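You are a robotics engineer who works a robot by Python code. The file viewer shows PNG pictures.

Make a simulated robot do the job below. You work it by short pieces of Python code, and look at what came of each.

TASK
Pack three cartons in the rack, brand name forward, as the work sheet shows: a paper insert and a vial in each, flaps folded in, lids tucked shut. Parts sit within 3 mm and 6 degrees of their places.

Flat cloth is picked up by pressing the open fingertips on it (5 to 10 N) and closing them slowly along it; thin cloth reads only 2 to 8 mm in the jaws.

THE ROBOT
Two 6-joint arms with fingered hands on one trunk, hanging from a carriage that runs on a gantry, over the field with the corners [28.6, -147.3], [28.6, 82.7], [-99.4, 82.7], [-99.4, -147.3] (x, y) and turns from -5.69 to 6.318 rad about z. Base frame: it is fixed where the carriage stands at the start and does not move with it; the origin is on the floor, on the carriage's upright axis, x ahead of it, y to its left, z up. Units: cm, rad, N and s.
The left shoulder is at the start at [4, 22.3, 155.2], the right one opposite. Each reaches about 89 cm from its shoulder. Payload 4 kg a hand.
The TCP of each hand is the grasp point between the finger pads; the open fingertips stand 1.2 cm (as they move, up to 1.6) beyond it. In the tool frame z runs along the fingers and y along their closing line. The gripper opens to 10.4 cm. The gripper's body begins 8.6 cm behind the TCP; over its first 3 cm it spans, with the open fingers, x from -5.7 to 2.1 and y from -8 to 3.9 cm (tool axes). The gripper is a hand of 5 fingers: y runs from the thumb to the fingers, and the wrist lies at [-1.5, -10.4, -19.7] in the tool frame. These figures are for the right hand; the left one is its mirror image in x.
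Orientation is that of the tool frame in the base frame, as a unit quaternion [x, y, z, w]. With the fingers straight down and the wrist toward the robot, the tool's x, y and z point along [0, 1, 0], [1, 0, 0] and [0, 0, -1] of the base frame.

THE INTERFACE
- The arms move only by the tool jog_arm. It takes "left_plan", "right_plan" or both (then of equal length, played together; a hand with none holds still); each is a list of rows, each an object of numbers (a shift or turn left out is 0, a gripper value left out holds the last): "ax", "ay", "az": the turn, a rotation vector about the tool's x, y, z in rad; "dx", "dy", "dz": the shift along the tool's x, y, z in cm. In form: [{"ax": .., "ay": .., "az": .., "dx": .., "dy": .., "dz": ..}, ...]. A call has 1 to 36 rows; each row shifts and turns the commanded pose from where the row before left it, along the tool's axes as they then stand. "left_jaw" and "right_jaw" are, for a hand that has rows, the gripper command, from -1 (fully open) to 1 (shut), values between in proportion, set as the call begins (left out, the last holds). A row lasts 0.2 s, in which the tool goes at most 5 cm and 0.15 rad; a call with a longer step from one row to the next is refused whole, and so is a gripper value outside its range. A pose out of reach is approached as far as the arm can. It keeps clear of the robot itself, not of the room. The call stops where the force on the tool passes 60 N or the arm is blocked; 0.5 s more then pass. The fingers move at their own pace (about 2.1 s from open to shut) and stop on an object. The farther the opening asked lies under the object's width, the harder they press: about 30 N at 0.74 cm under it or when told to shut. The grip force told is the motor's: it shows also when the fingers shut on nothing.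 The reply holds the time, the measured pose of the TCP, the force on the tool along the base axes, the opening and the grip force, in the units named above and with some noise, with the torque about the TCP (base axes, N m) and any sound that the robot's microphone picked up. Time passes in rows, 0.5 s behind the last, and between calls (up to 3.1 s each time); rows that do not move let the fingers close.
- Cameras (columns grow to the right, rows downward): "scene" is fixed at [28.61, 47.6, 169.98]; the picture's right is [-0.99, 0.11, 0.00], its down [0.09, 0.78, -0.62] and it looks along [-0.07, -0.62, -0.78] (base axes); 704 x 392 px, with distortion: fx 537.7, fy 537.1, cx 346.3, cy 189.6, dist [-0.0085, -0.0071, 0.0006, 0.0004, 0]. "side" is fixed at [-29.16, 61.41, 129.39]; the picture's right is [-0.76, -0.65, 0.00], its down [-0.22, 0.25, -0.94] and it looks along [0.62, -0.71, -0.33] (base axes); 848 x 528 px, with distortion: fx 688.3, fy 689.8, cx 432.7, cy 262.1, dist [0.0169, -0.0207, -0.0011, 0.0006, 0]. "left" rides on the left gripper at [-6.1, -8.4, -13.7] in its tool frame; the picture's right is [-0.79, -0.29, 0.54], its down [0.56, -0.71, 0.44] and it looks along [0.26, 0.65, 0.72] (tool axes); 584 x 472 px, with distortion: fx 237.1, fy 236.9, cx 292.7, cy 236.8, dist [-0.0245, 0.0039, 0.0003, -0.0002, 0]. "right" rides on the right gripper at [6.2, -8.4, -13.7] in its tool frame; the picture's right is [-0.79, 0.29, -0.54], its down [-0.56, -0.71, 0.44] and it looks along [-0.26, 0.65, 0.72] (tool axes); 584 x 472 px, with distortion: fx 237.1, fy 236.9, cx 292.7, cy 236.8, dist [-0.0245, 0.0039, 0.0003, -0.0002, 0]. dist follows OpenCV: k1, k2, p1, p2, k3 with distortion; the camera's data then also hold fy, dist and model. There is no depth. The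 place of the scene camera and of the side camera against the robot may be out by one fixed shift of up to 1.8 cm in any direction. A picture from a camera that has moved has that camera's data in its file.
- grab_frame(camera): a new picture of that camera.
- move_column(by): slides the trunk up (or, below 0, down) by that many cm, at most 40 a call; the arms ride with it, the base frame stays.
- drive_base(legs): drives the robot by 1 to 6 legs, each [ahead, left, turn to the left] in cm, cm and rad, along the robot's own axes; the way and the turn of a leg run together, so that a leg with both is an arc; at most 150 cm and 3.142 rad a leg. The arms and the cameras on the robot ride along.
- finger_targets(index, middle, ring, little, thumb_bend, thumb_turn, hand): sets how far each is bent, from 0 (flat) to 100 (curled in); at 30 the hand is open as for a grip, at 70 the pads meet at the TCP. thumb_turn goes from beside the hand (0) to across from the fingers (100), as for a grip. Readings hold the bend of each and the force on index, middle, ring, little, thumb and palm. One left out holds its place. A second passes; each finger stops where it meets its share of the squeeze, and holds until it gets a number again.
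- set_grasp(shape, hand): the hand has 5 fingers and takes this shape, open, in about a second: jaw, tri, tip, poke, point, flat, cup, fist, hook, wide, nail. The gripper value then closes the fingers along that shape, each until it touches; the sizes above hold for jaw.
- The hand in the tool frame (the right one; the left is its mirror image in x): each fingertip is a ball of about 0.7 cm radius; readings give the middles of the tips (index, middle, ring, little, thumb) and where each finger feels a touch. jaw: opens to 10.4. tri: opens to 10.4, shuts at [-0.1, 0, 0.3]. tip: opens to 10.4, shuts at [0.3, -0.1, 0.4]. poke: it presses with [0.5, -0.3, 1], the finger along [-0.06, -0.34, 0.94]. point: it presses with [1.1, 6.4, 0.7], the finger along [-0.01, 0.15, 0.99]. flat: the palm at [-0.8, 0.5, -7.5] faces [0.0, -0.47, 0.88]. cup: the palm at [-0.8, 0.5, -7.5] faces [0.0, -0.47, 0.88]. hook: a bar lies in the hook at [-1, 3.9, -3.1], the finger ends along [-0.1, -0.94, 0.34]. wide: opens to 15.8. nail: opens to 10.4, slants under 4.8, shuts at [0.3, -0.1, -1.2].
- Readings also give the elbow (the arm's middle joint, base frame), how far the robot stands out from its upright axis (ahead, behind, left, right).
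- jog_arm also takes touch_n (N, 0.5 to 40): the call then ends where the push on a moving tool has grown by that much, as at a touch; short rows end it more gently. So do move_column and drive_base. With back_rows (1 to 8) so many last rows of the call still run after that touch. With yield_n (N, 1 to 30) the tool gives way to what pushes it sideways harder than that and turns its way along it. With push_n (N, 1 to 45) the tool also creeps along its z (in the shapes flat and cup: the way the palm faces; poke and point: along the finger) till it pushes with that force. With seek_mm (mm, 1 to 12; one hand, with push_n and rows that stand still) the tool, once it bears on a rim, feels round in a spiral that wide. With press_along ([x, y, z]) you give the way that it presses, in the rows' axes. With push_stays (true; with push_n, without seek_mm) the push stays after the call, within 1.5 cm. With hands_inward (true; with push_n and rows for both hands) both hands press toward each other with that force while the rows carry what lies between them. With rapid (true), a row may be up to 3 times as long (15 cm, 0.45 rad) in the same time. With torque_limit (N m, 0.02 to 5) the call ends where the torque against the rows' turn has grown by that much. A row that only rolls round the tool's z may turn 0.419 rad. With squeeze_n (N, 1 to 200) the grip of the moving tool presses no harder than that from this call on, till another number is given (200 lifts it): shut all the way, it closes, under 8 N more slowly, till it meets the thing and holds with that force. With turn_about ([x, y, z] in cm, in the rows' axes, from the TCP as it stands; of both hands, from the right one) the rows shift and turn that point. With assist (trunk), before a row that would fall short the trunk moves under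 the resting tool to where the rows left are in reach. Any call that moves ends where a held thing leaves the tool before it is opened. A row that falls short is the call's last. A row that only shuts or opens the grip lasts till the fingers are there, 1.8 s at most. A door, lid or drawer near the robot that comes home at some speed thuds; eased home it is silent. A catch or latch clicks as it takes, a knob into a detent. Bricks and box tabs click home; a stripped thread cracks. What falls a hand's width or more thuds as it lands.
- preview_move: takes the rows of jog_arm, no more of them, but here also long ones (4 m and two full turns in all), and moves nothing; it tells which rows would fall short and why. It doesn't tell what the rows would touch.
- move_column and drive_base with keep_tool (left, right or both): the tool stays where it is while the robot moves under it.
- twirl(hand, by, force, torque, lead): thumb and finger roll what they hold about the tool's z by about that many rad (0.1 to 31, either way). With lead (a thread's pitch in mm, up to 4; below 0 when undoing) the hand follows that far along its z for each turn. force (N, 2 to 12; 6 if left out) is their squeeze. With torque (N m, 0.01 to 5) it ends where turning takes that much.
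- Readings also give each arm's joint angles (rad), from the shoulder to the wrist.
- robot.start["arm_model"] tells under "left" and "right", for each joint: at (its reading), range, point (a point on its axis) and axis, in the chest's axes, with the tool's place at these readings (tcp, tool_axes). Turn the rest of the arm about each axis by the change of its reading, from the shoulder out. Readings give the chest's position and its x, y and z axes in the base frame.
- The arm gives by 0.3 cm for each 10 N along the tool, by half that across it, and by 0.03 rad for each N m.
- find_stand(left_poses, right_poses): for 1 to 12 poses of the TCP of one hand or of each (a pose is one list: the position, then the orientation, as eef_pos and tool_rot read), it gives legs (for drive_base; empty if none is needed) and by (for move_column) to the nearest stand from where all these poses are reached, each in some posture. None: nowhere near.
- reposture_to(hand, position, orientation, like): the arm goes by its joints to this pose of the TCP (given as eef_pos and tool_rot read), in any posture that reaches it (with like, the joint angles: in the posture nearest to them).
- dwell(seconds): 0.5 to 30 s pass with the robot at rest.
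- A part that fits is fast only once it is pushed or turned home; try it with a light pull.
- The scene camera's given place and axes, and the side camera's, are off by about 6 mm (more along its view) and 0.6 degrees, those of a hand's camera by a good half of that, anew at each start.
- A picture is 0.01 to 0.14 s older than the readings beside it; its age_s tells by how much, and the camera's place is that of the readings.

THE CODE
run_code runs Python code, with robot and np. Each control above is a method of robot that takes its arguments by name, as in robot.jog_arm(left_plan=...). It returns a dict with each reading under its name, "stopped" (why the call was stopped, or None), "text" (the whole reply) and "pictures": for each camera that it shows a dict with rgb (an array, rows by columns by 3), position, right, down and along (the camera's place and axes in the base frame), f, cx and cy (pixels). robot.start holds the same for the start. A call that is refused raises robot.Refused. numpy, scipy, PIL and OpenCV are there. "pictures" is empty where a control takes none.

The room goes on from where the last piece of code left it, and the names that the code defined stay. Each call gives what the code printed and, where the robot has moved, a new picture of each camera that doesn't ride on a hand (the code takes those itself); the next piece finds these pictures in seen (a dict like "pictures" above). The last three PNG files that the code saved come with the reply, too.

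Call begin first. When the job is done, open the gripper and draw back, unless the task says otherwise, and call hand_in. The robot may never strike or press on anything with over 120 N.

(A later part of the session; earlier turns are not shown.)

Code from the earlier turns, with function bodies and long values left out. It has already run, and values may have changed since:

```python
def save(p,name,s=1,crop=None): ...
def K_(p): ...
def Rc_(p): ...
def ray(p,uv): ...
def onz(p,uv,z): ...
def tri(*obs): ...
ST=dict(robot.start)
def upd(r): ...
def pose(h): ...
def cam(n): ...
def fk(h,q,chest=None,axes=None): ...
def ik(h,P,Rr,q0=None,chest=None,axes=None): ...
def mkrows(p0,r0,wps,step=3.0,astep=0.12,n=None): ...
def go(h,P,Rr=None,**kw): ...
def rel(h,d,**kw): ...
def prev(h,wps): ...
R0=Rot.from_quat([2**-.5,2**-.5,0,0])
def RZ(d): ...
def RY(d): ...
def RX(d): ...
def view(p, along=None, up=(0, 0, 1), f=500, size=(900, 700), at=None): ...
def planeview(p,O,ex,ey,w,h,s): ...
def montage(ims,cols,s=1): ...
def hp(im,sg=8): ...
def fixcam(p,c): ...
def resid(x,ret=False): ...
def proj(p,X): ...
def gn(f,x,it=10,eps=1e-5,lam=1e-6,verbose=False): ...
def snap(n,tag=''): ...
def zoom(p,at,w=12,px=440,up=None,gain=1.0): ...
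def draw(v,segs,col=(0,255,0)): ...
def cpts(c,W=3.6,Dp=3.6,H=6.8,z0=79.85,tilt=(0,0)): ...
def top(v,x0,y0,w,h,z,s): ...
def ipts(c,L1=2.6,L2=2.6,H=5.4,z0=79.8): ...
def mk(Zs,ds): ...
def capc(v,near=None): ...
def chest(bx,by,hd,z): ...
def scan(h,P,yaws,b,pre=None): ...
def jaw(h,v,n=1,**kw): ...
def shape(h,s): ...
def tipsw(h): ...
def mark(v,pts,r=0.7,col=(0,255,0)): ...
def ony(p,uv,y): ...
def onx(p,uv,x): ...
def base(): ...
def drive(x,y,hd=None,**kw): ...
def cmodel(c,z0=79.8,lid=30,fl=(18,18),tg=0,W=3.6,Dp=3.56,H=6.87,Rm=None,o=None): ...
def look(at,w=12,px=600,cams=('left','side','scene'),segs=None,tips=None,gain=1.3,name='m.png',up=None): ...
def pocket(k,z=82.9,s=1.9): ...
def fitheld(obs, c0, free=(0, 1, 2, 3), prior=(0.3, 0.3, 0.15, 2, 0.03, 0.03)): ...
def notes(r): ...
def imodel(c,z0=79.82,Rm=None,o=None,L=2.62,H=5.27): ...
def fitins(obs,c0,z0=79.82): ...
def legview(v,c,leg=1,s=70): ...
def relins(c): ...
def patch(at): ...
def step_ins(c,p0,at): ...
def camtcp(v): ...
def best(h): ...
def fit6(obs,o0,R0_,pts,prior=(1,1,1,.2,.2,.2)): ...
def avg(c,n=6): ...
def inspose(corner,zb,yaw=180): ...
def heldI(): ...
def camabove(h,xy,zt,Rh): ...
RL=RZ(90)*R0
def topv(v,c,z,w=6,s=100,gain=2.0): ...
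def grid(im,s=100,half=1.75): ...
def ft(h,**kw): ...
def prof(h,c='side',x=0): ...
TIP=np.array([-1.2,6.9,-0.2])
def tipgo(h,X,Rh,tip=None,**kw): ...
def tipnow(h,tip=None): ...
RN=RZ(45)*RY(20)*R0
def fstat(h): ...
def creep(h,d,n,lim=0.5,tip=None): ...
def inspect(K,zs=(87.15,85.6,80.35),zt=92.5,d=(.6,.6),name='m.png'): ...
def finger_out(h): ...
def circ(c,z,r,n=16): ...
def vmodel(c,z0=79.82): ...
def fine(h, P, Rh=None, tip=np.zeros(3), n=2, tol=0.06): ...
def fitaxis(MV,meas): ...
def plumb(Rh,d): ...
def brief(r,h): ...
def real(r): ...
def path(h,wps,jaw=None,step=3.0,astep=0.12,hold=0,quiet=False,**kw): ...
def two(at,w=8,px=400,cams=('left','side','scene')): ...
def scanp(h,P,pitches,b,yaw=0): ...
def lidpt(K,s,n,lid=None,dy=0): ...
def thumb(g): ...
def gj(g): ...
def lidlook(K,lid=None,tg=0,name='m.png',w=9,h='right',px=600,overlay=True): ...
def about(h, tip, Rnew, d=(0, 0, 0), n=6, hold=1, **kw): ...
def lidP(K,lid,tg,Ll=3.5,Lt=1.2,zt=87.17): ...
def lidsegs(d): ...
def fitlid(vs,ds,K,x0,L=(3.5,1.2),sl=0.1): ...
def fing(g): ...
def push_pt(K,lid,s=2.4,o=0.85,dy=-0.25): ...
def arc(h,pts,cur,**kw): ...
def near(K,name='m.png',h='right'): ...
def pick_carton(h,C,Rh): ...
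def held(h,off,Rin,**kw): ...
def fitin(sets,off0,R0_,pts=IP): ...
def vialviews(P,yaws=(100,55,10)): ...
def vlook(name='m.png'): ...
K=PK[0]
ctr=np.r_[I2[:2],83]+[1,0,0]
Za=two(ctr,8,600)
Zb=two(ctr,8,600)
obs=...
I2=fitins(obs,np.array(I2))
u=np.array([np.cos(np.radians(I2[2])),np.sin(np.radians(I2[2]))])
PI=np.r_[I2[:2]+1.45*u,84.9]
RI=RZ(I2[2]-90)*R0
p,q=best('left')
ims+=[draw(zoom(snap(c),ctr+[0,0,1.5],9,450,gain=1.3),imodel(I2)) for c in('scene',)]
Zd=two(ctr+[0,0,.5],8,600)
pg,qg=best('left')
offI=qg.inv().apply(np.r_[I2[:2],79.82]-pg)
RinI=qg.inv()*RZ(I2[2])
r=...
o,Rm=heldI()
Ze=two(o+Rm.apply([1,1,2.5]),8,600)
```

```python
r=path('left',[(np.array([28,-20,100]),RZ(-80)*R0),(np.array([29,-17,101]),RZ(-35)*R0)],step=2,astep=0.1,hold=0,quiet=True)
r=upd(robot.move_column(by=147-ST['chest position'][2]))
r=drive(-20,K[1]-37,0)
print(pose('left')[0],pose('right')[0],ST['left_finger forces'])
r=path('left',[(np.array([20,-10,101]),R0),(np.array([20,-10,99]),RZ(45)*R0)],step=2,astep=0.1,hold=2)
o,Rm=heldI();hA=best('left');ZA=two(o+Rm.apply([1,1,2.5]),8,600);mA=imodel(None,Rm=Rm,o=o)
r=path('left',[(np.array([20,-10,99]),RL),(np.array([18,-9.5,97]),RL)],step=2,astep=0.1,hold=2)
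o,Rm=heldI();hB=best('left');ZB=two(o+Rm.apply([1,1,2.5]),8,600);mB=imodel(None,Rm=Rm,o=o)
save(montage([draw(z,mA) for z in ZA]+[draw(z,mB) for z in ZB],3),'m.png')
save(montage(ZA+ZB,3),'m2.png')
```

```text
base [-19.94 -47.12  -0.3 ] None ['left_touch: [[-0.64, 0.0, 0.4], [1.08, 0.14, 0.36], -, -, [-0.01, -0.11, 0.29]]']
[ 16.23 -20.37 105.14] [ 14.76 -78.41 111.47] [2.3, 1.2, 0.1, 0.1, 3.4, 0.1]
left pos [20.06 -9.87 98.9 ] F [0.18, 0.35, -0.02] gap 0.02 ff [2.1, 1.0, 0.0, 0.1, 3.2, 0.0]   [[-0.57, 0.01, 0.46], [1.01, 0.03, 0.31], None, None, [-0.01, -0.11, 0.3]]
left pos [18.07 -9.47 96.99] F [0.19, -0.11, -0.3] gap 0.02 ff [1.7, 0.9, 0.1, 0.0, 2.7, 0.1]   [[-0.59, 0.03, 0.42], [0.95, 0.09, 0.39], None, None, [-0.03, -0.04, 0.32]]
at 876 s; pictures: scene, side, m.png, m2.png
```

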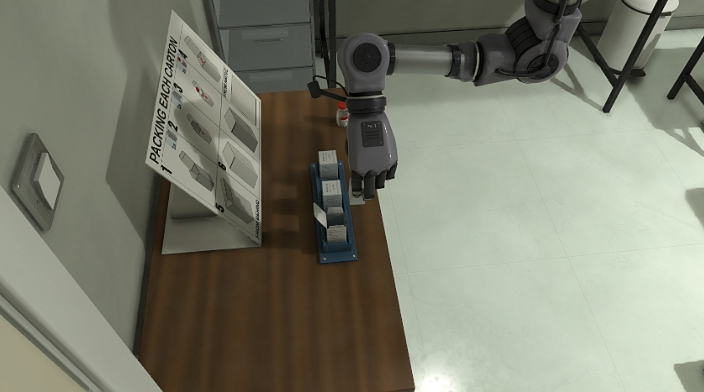

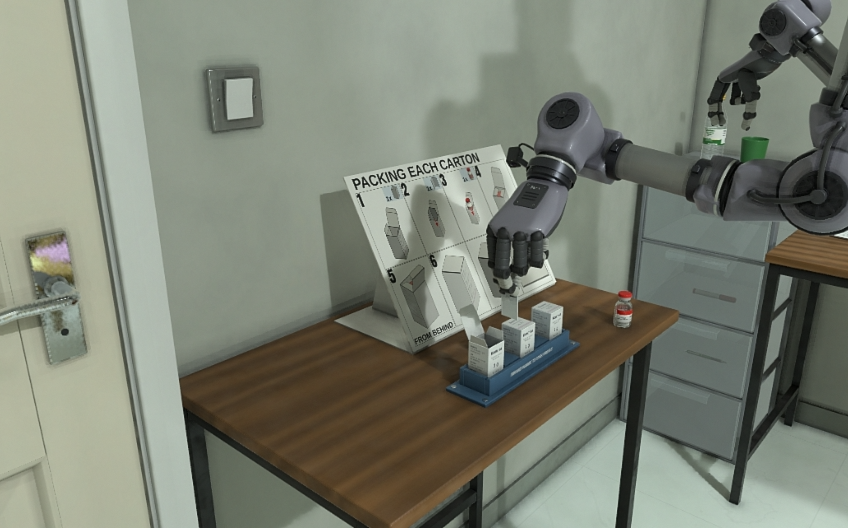

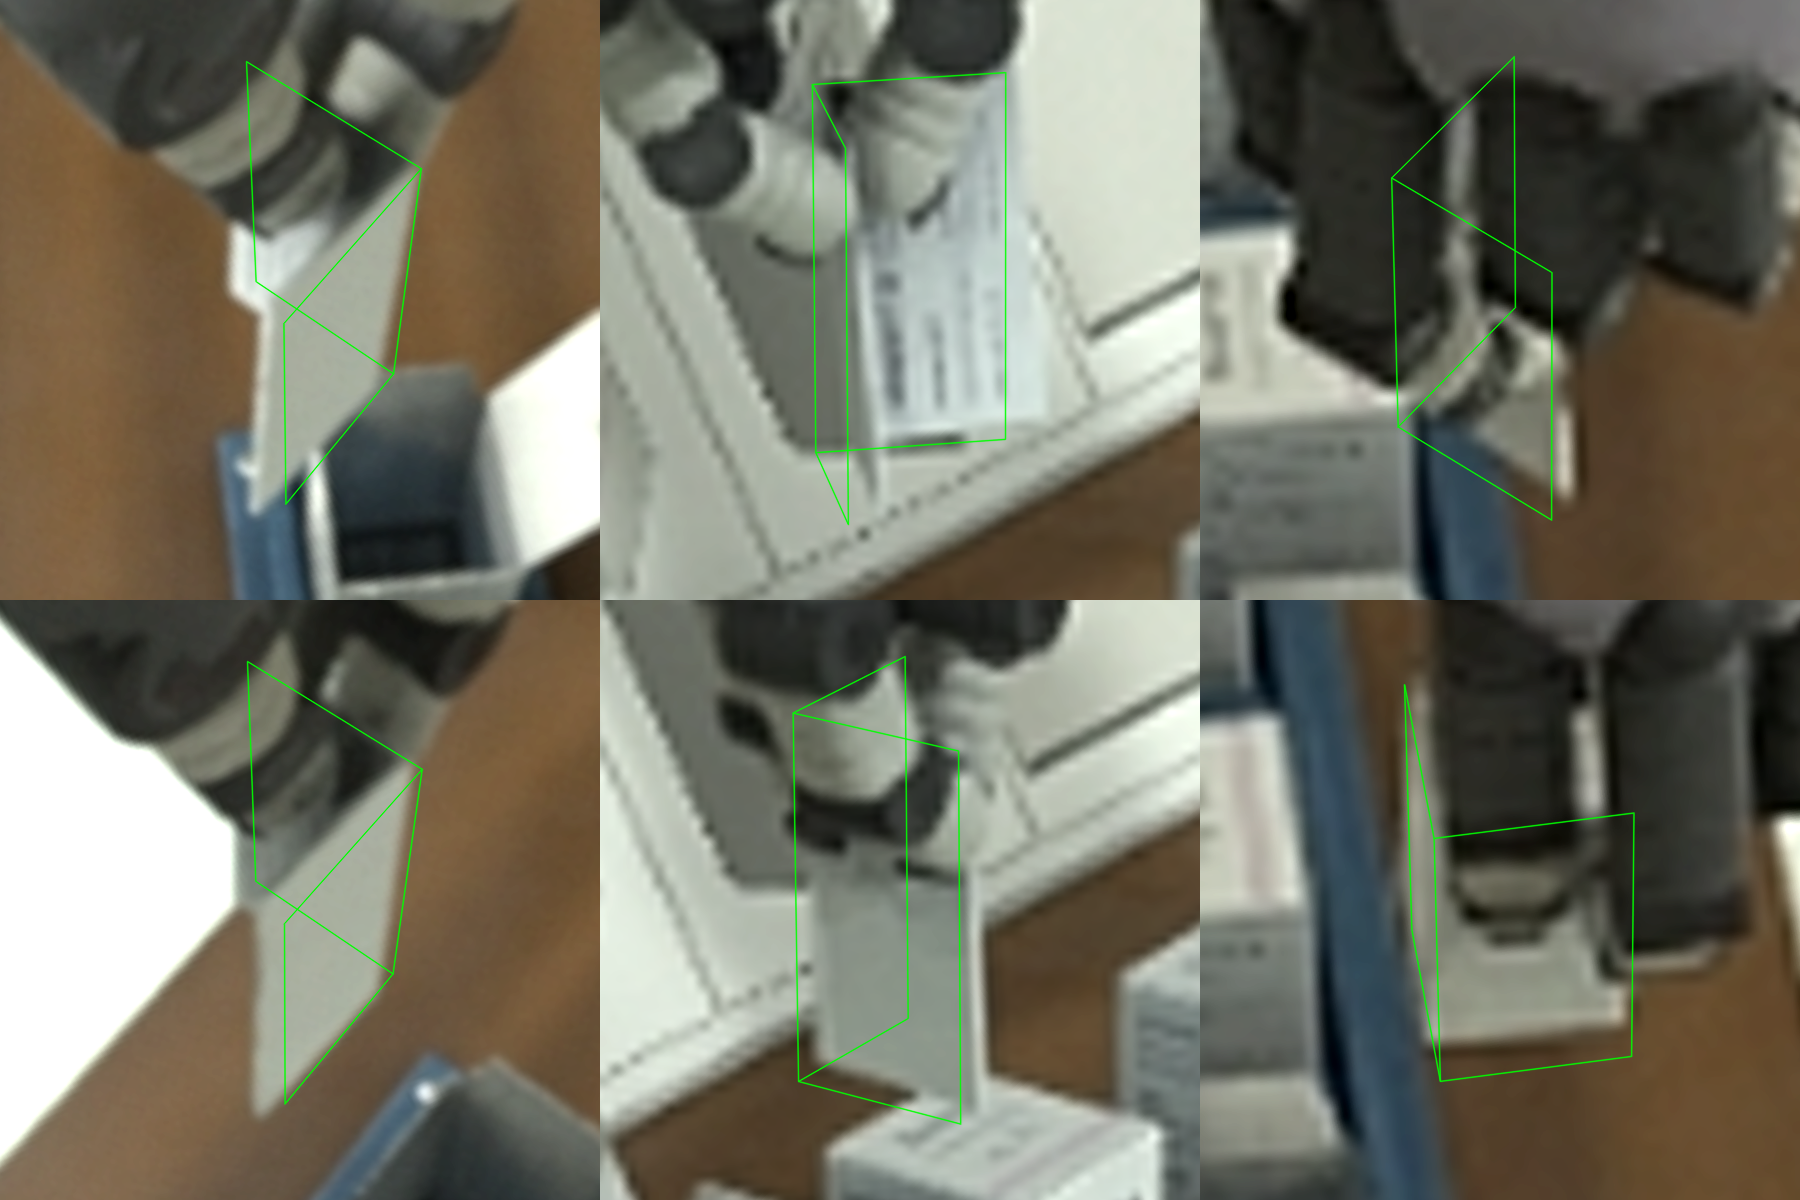

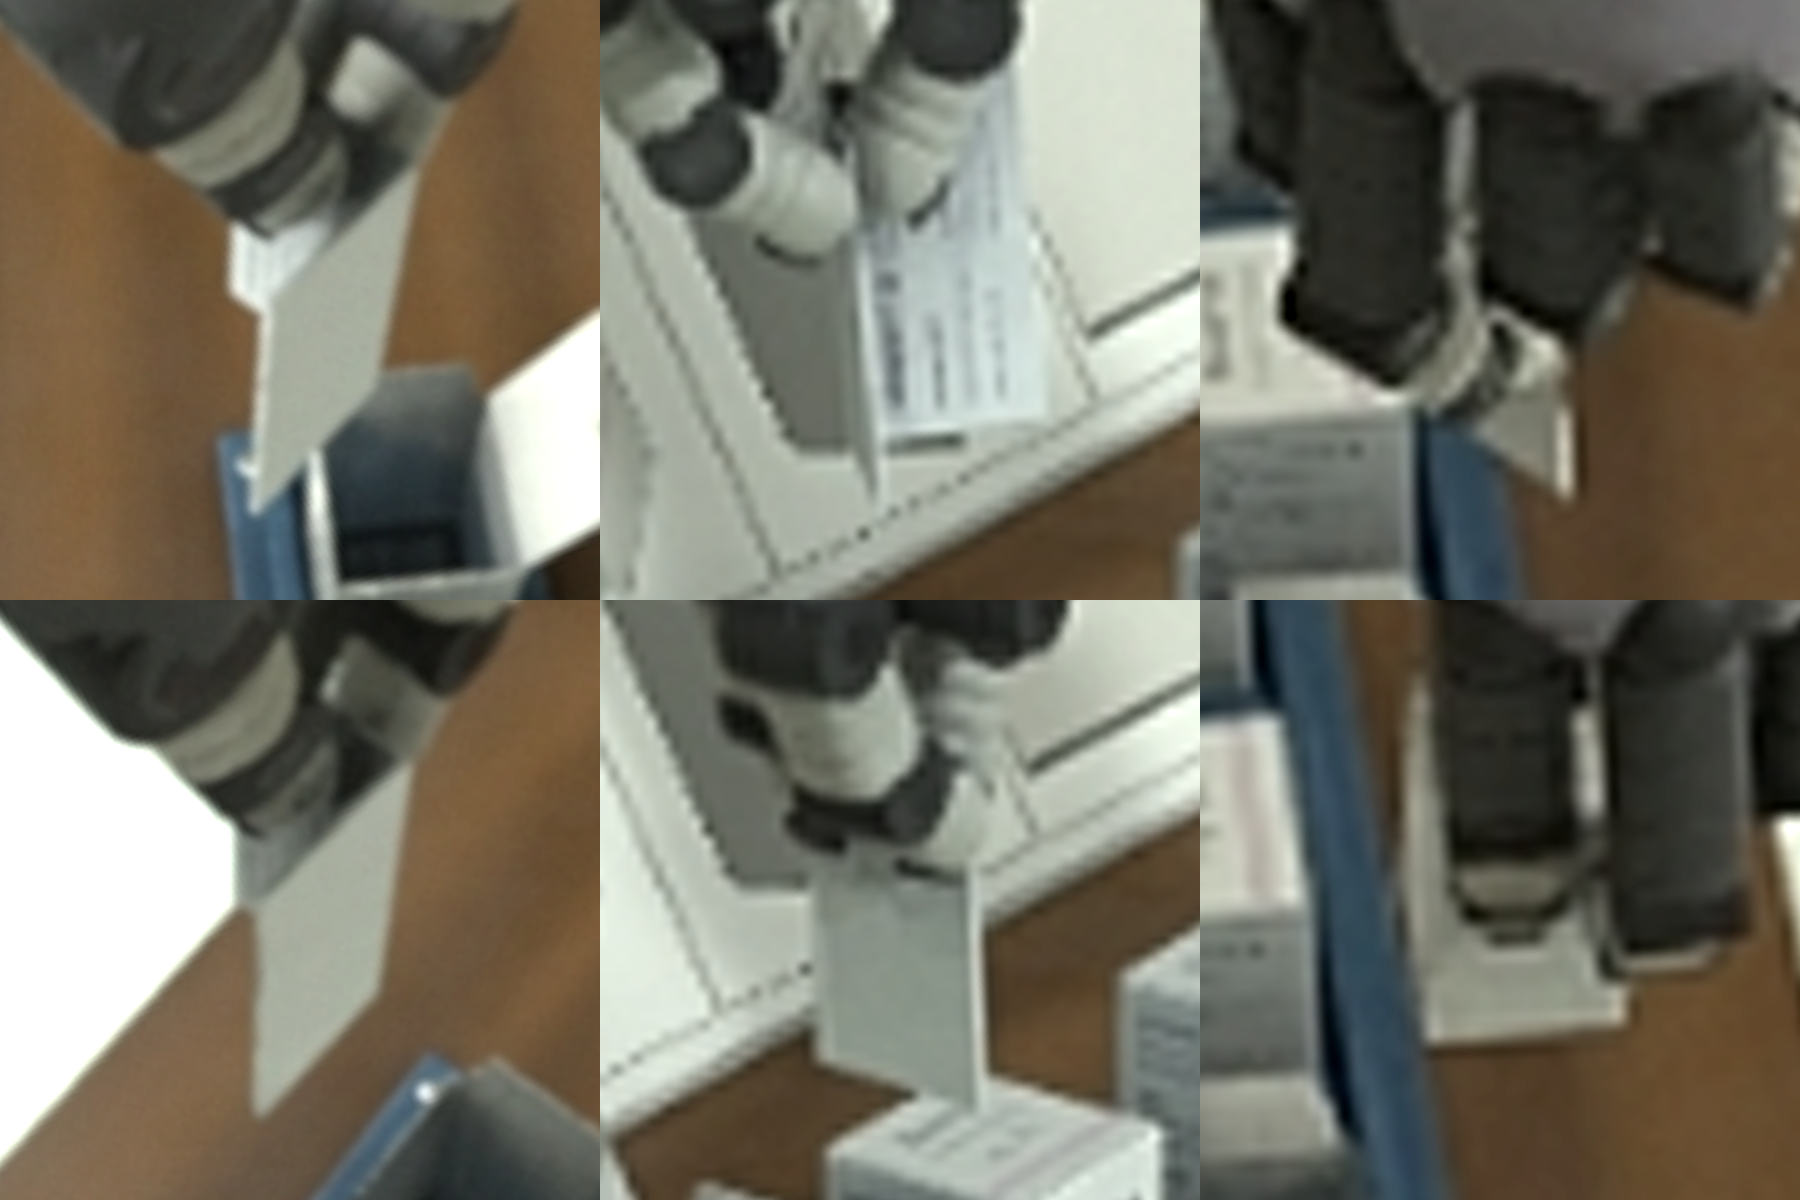

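```python
offI,RinI=fitin([(hA,ZA,[{'2b':(254,515),'1b':(231,296),'ct':(415,170),'cb':(376,390),'2t':(262,310)},{'1b':(280,503),'2b':(447,418),'cb':(255,440)},{'1b':(371,500)}]),
 (hB,ZB,[{'2b':(260,518),'1b':(238,300),'ct':(411,165),'cb':(377,392),'2t':(256,308)},{'1b':(383,513),'cb':(220,458)},{'cb':(228,445),'1b':(425,422)}])],offI,RinI)
ms=[imodel(None,Rm=q*RinI,o=p+q.apply(offI)) for p,q in (hA,hB)]
save(montage([draw(z,ms[0]) for z in ZA]+[draw(z,ms[1]) for z in ZB],3),'m2.png')
P,Rh=inspose(K+[1.25,1.25],89.3);print(P,(Rh*R0.inv()).as_euler('ZYX',degrees=True))
r=path('left',[(P+[0,0,2],Rh),(P,Rh)],step=1,astep=0.05,hold=2,quiet=True);print(fine('left',P))
o,Rm=heldI();print(o-np.r_[K,0],Rm.as_euler('ZYX',degrees=True))
vs=look(np.r_[K,89],9,600,segs=imodel(None,Rm=Rm,o=o)+cmodel([*K,0],z0=80.27)[:12:3])
```

```text
off [-1.54 -0.51  5.  ] R [   2.23   -0.7  -175.97] res 0.02847238561606266 shifts [-0.   -0.01  0.03 -0.02  0.    0.05  0.02 -0.01  0.02  0.03 -0.04 -0.02]
[21.76 -9.06 94.34] [92.23 -4.05  0.54]
[ 0.13  0.08 -0.02]
[ 1.19  1.24 89.36] [-179.75    0.05    0.02]
at 878 s; pictures: scene, side, m2.png, m.png
```

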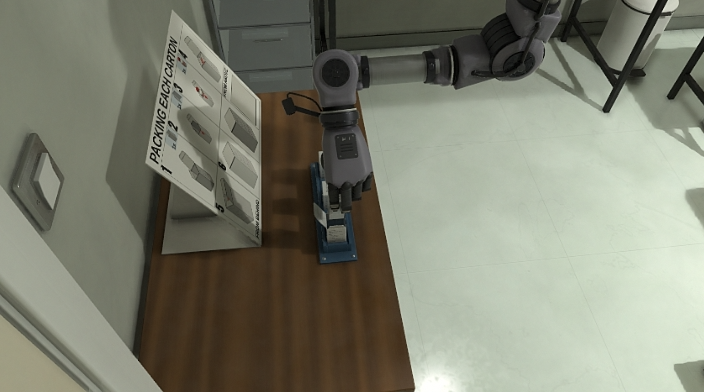

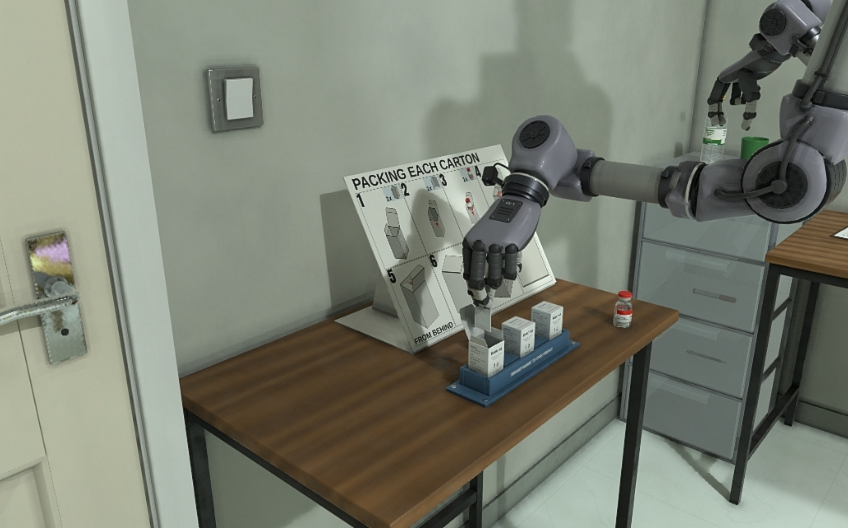

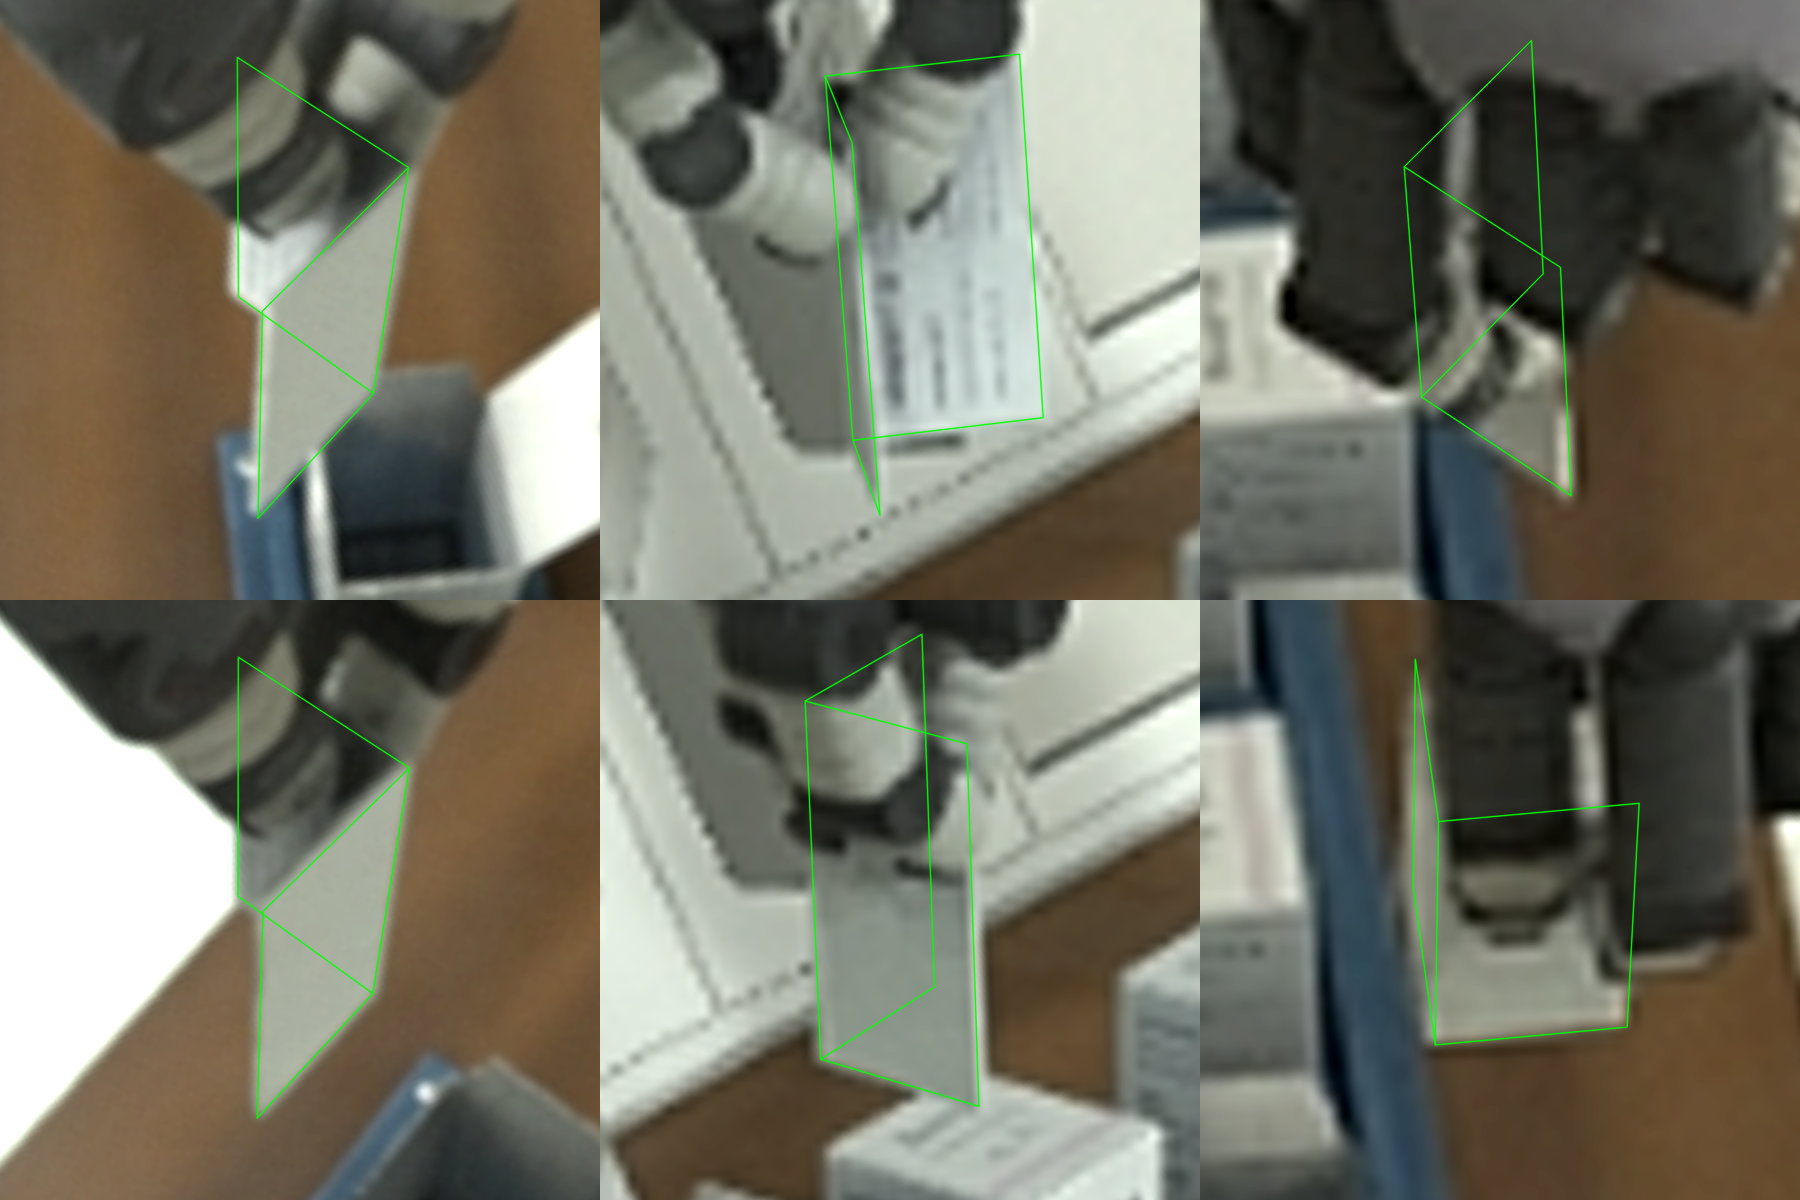

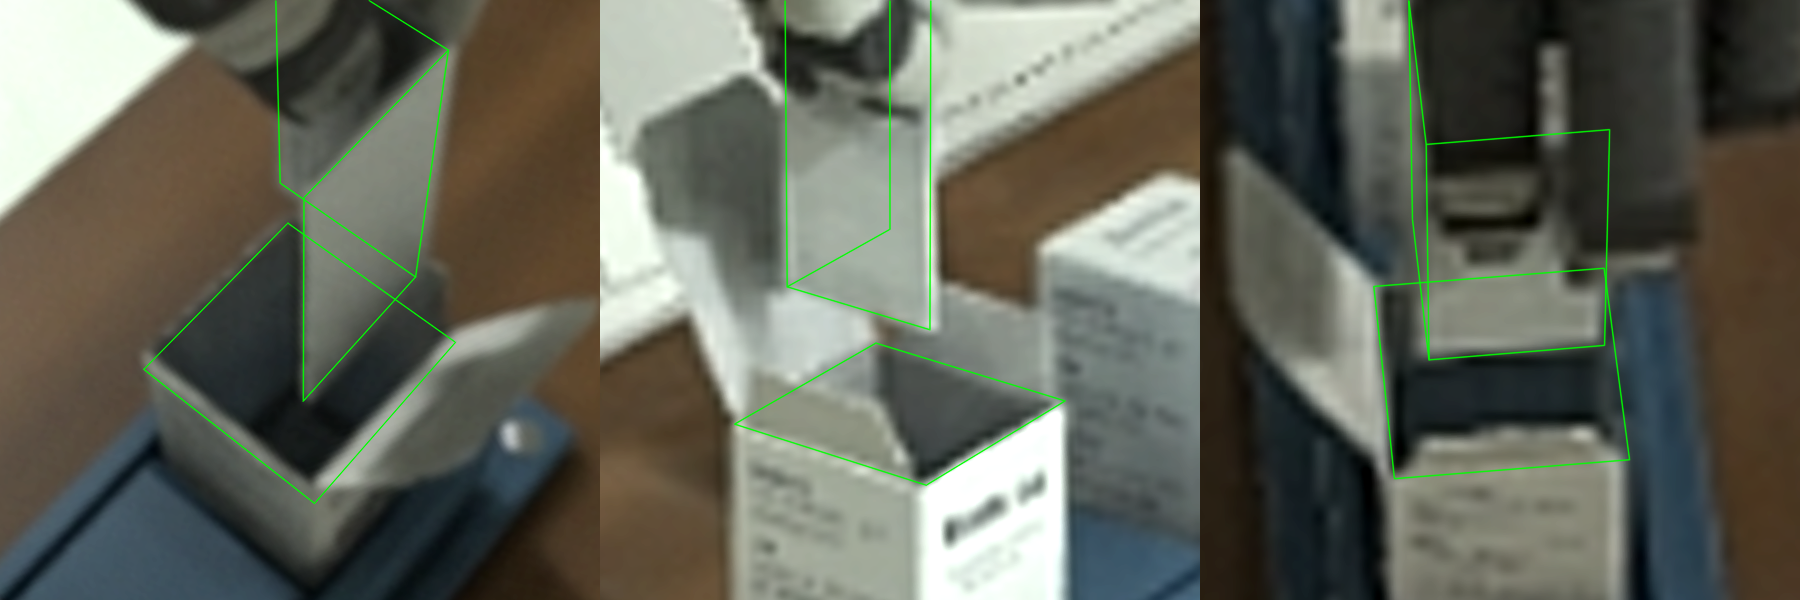

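```python
r=rel('left',[0.05,0.05,-3.1],step=0.4,hold=1,touch_n=2.5)
o,Rm=heldI();print(o-np.r_[K,0])
Za=two(np.r_[K,88],8,600);ma=imodel(None,Rm=Rm,o=o)+cmodel([*K,0],z0=80.27)[:12:3]
if not r['stopped']:
    d=np.clip(np.array([1.52,1.58])-(o[:2]-K),0.1,0.33);print(d)
    r=rel('left',np.r_[d,-0.45],step=0.2,hold=1,quiet=False)
    r=rel('left',[0,0,90.0-best('left')[0][2]],step=0.2,hold=1,touch_n=2)
o,Rm=heldI();print(o-np.r_[K,0],Rm.as_euler('ZYX',degrees=True))
Zb=two(np.r_[K,88],8,600);mb=imodel(None,Rm=Rm,o=o)+cmodel([*K,0],z0=80.27)[:12:3]
save(montage([draw(z,ma) for z in Za]+[draw(z,mb) for z in Zb],3),'m.png')
```

```text
left pos [21.81 -9.01 91.16] F [0.1, 0.3, 0.0] gap 0.02 ff [2.0, 1.4, 0.0, 0.0, 3.4, 0.1]   [[-0.63, -0.06, 0.38], [1.03, 0.02, 0.39], None, None, [0.0, -0.14, 0.37]]
[ 1.25  1.36 86.22]
[0.27 0.22]
left pos [22.16 -8.75 90.93] F [0.3, 0.1, 0.0] gap 0.02 ff [1.9, 1.4, 0.0, 0.0, 3.5, 0.0]   [[-0.67, -0.07, 0.37], [1.0, -0.03, 0.41], None, None, [-0.03, -0.14, 0.37]]
left pos [22.12 -8.79 89.97] F [0.1, -0.3, 0.8] gap 0.02 ff [1.9, 1.6, 0.1, 0.0, 3.5, 0.0]   [[-0.59, -0.06, 0.42], [1.02, 0.15, 0.47], None, None, [0.0, -0.08, 0.38]]
[ 1.53  1.5  84.87] [-179.66    0.05    0.03]
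at 882 s; pictures: scene, side, m.png
```

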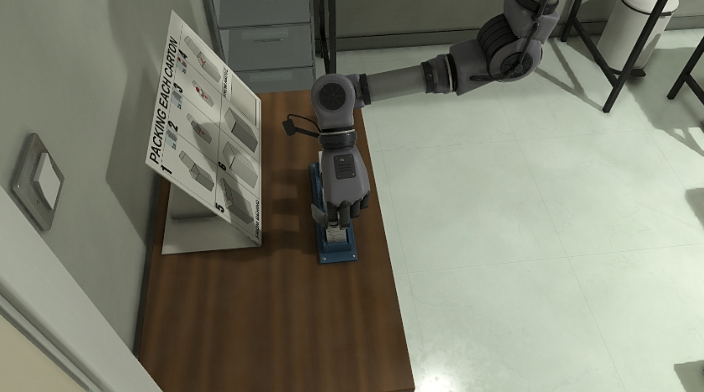

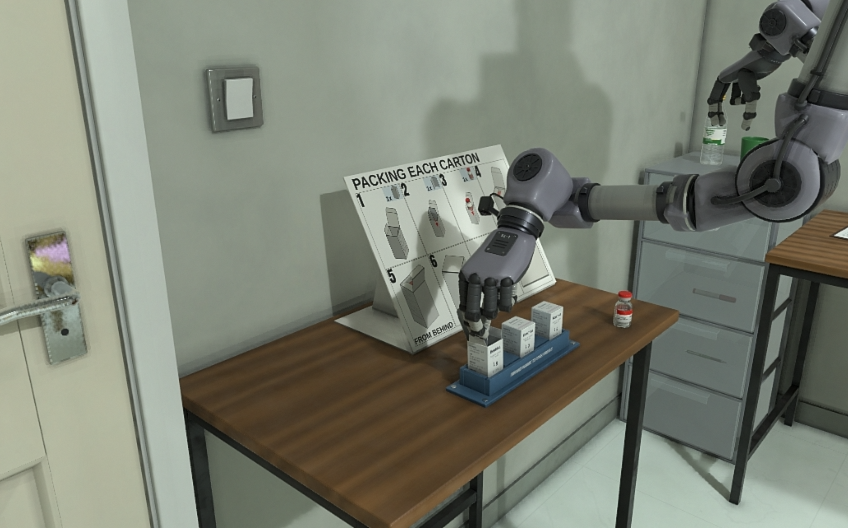

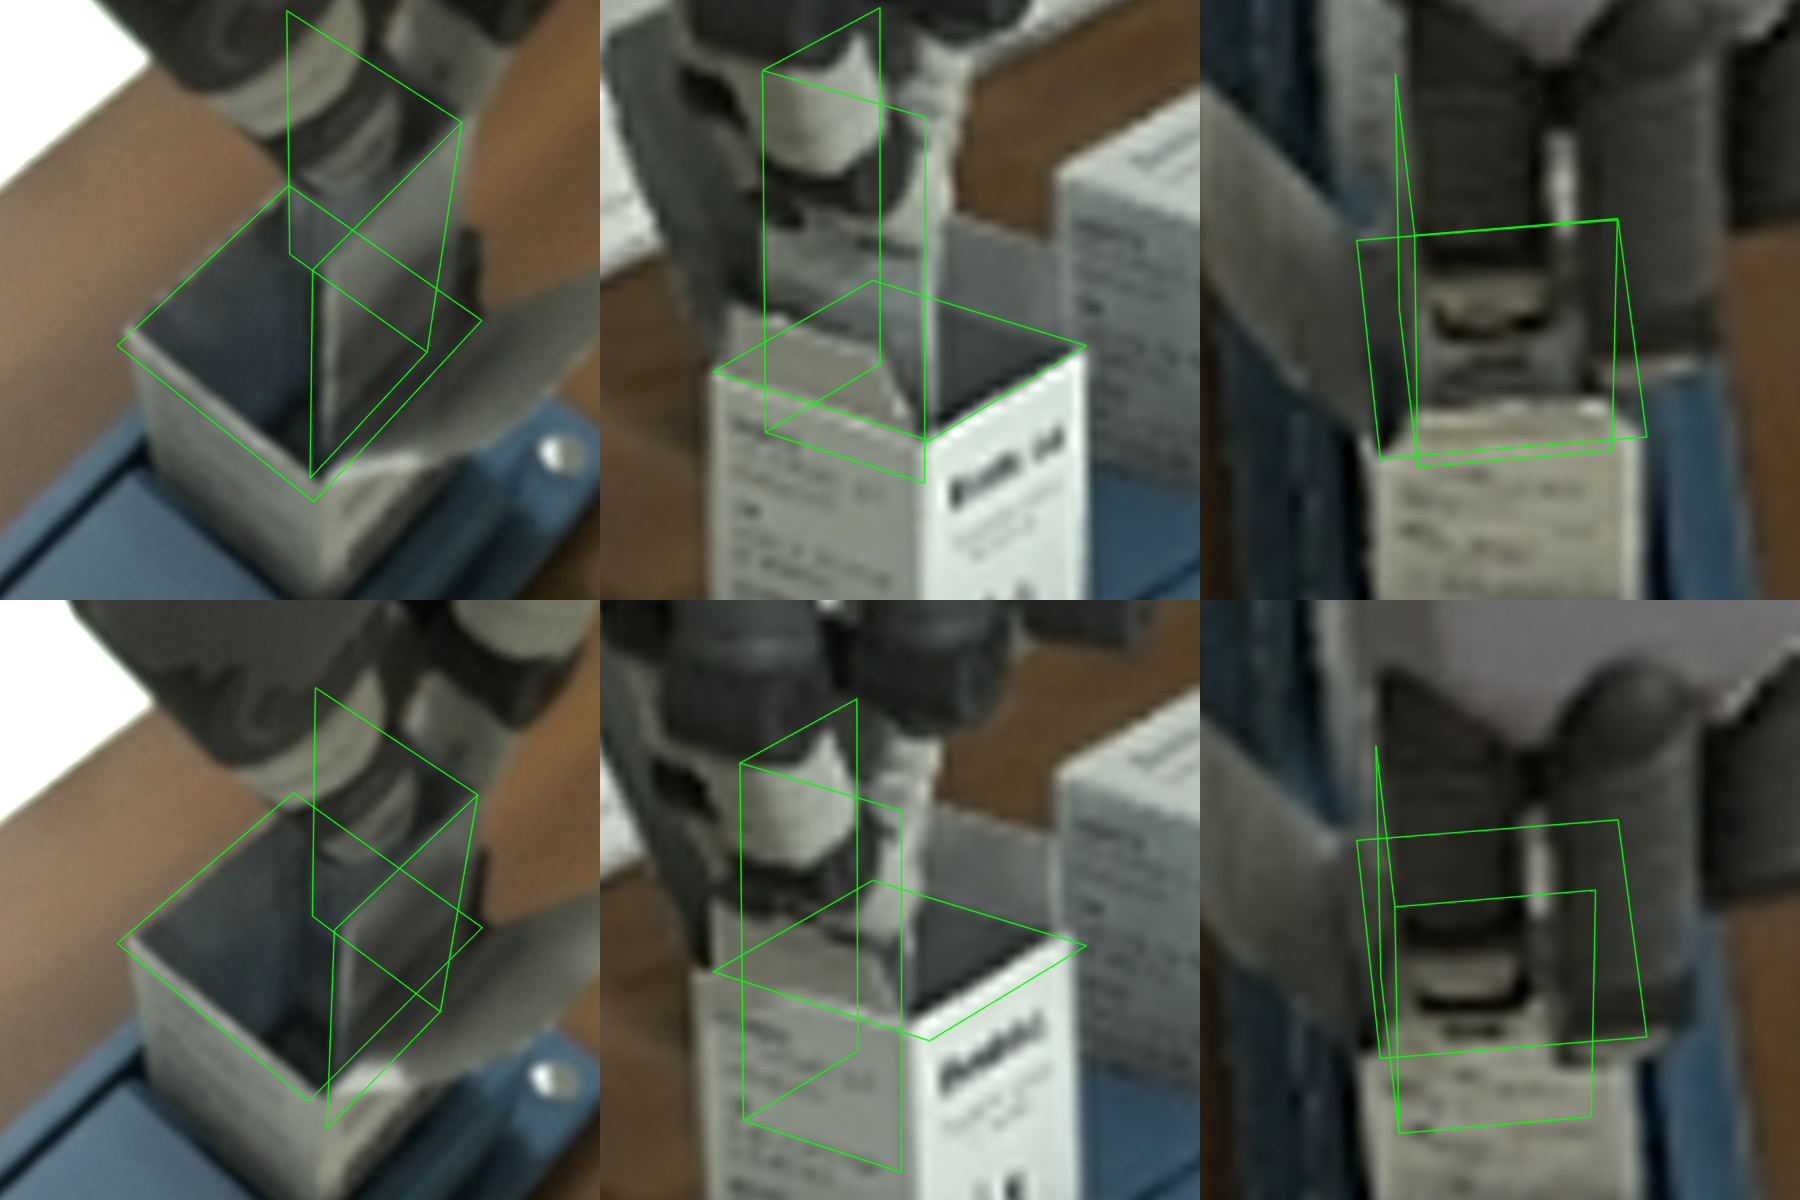

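```python
r=rel('left',[-0.1,-0.03,0.05],step=0.2,hold=0,quiet=True)
r=jaw('left',0.85,4);brief(r,'left')
r=rel('left',[0,0,3],step=0.6,hold=1)
v=inspect(K)
```

```text
left pos [22.13 -8.7  89.87] F [0.04, -0.1, -0.05] gap 0.63 ff [0.0, 0.0, 0.1, 0.0, 0.0, 0.1]   
left pos [22.08 -8.7  92.87] F [0.7, 0.6, -0.6] gap 0.63 ff [0.0, 0.1, 0.0, 0.0, 0.0, 0.0]   
[ 22.38 -10.   106.19]
at 888 s; pictures: scene, side, m.png
```

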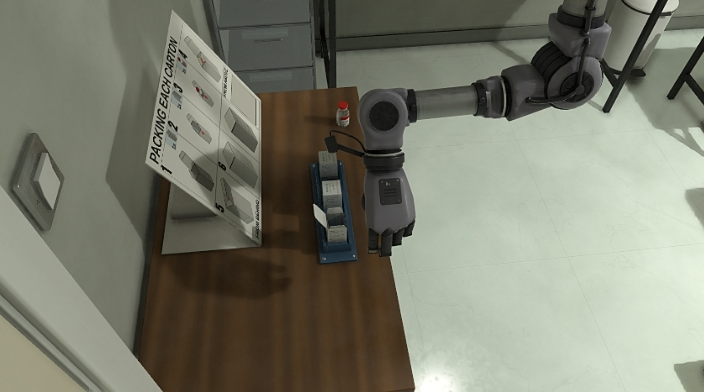

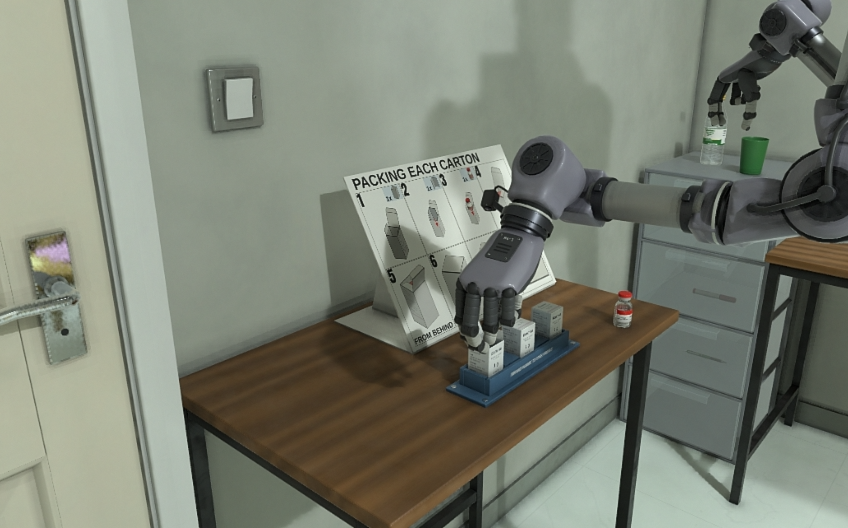

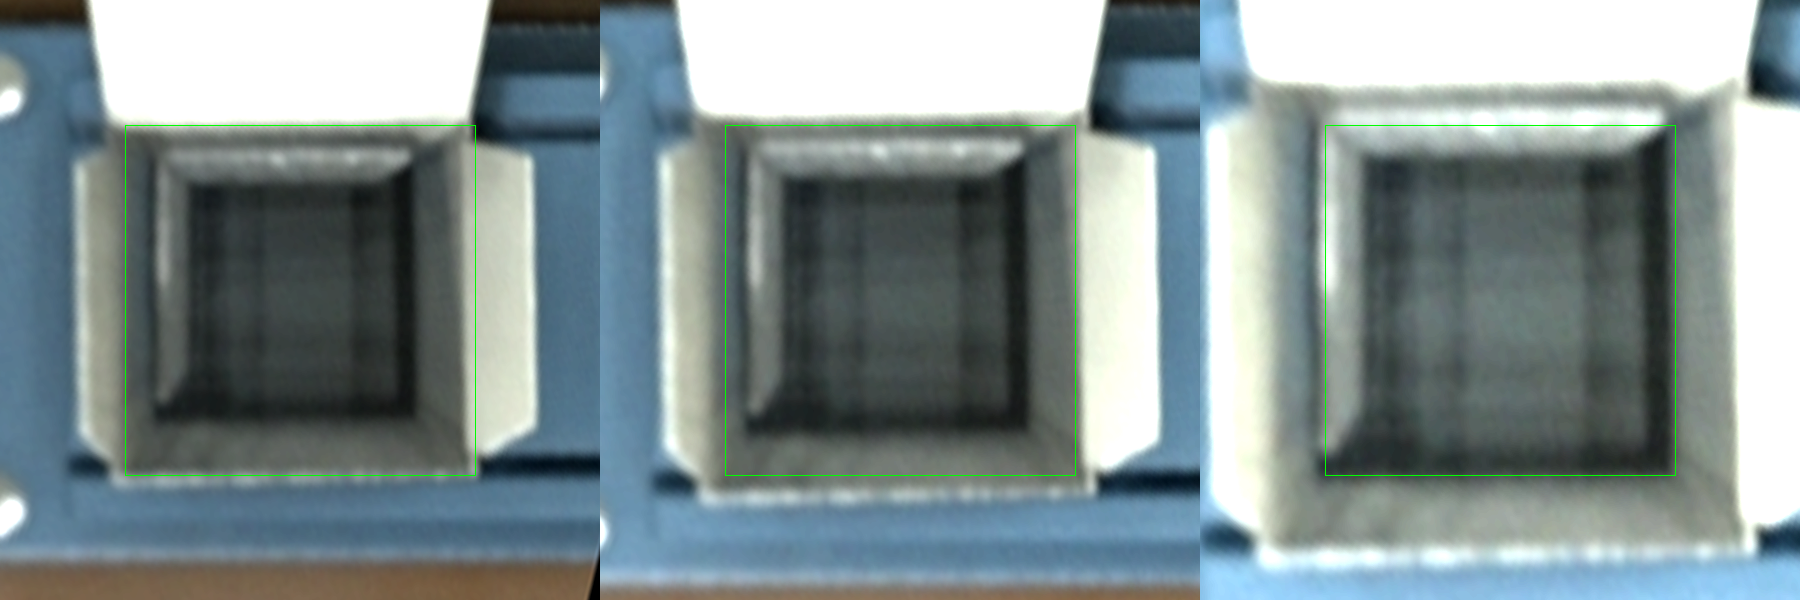

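```python
r=rel('left',[0,0,6],step=2,hold=1,quiet=True)
finger_out('left')
KC=K+[0.0,0.1]
r=tipgo('left',np.r_[KC,95],RN,step=1.5,astep=0.1,hold=1,quiet=True)
r=tipgo('left',np.r_[KC-[.1,.2],89.5],RN,step=1.2,hold=2,quiet=True);print(fine('left',np.r_[KC-[.1,.2],89.5],tip=TIP))
r=rel('left',[0,0,-3],step=0.5,hold=1,touch_n=2)
if not r['stopped'] and fstat('left')<0.3:
    print(fine('left',np.r_[KC-[.1,.2],86.5],tip=TIP))
    r=rel('left',[0,0,-2.6],step=0.3,hold=1,touch_n=2)
print(tipnow('left')-np.r_[KC,0])
vs=look(np.r_[K,87],9,600)
```

```text
[24.0, 100.0, 100.0, 100.0, 14.0, 56.0] [[-1.22, 6.84, -0.22], [0.98, -0.78, -5.71], [2.65, -1.06, -6.28], [4.18, -1.14, -6.68], [-6.25, -6.54, -1.9]]
[ 0.12 -0.09 -0.1 ]
left pos [ 16.65 -14.47  88.56] F [-1.0, -0.1, 0.6] gap 13.32 ff [0.0, 0.1, 0.0, 0.0, 0.0, 0.1]   
[-0.07  0.18  0.02]
left pos [ 16.52 -14.15  86.12] F [0.1, -0.1, 0.1] gap 13.32 ff [0.0, 0.0, 0.0, 0.0, 0.0, 0.0]   
[-0.12  0.04 83.92]
at 908 s; pictures: scene, side, m.png
```

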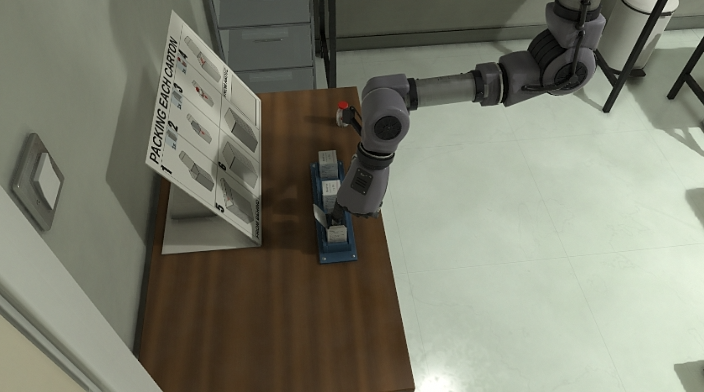

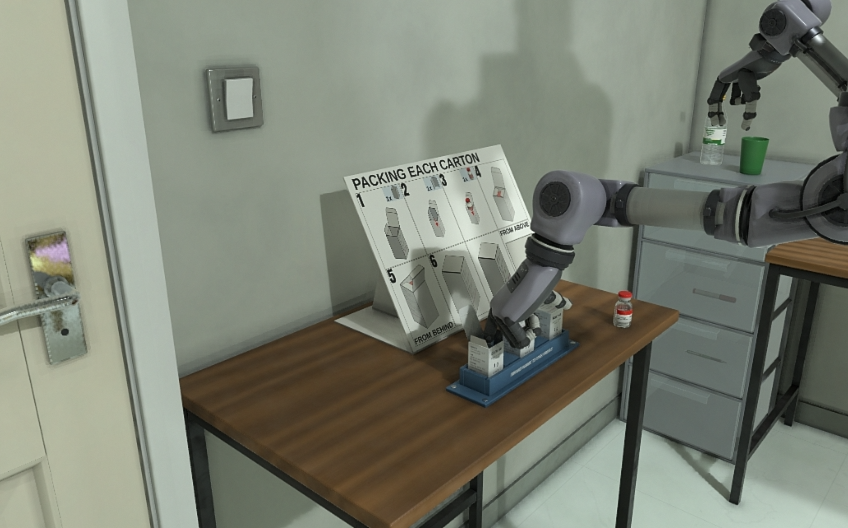

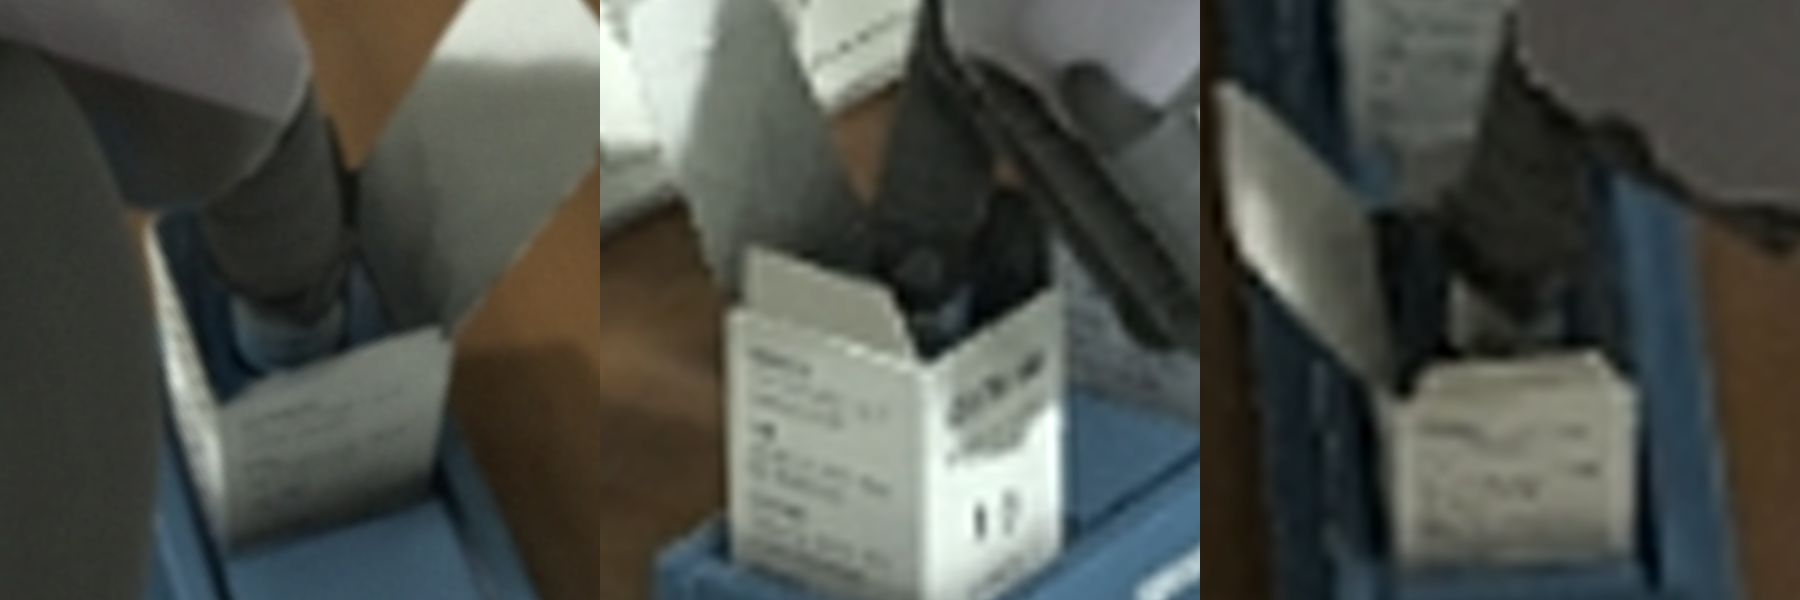

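```python
r=rel('left',[0.38,0.38,0],step=0.15,hold=0,quiet=True);print(fstat('left'),tipnow('left')-np.r_[KC,0])
creep('left',[0.07,0.07,0],12,lim=0.5)
print(tipnow('left')-np.r_[KC,0])
r=rel('left',[-0.75,-0.75,0],step=0.15,hold=0,quiet=True)
r=rel('left',[0,0,6],step=0.7,hold=0,quiet=True)
r=rel('left',[0,0,5],step=1.5,hold=0,quiet=True)
r=go('left',np.array([16,K[1]+4.4,99]),RL,step=2,astep=0.1,hold=1,quiet=True)
shape('left','tri');jaw('left',0.2,6);print(ST['left_bend'])
v=inspect(K)
```

```text
0.1 [ 0.23  0.41 83.96]
creep 12 of 12 tip [23.14 -9.17 83.91] ff [0.0, 0.0, 0.0, 0.0, 0.1, 0.0] None []
[ 1.14  1.13 83.91]
[54.0, 54.0, 95.0, 96.0, 54.0, 100.0]
[ 22.44  -9.7  106.14]
at 929 s; pictures: scene, side, m.png
```

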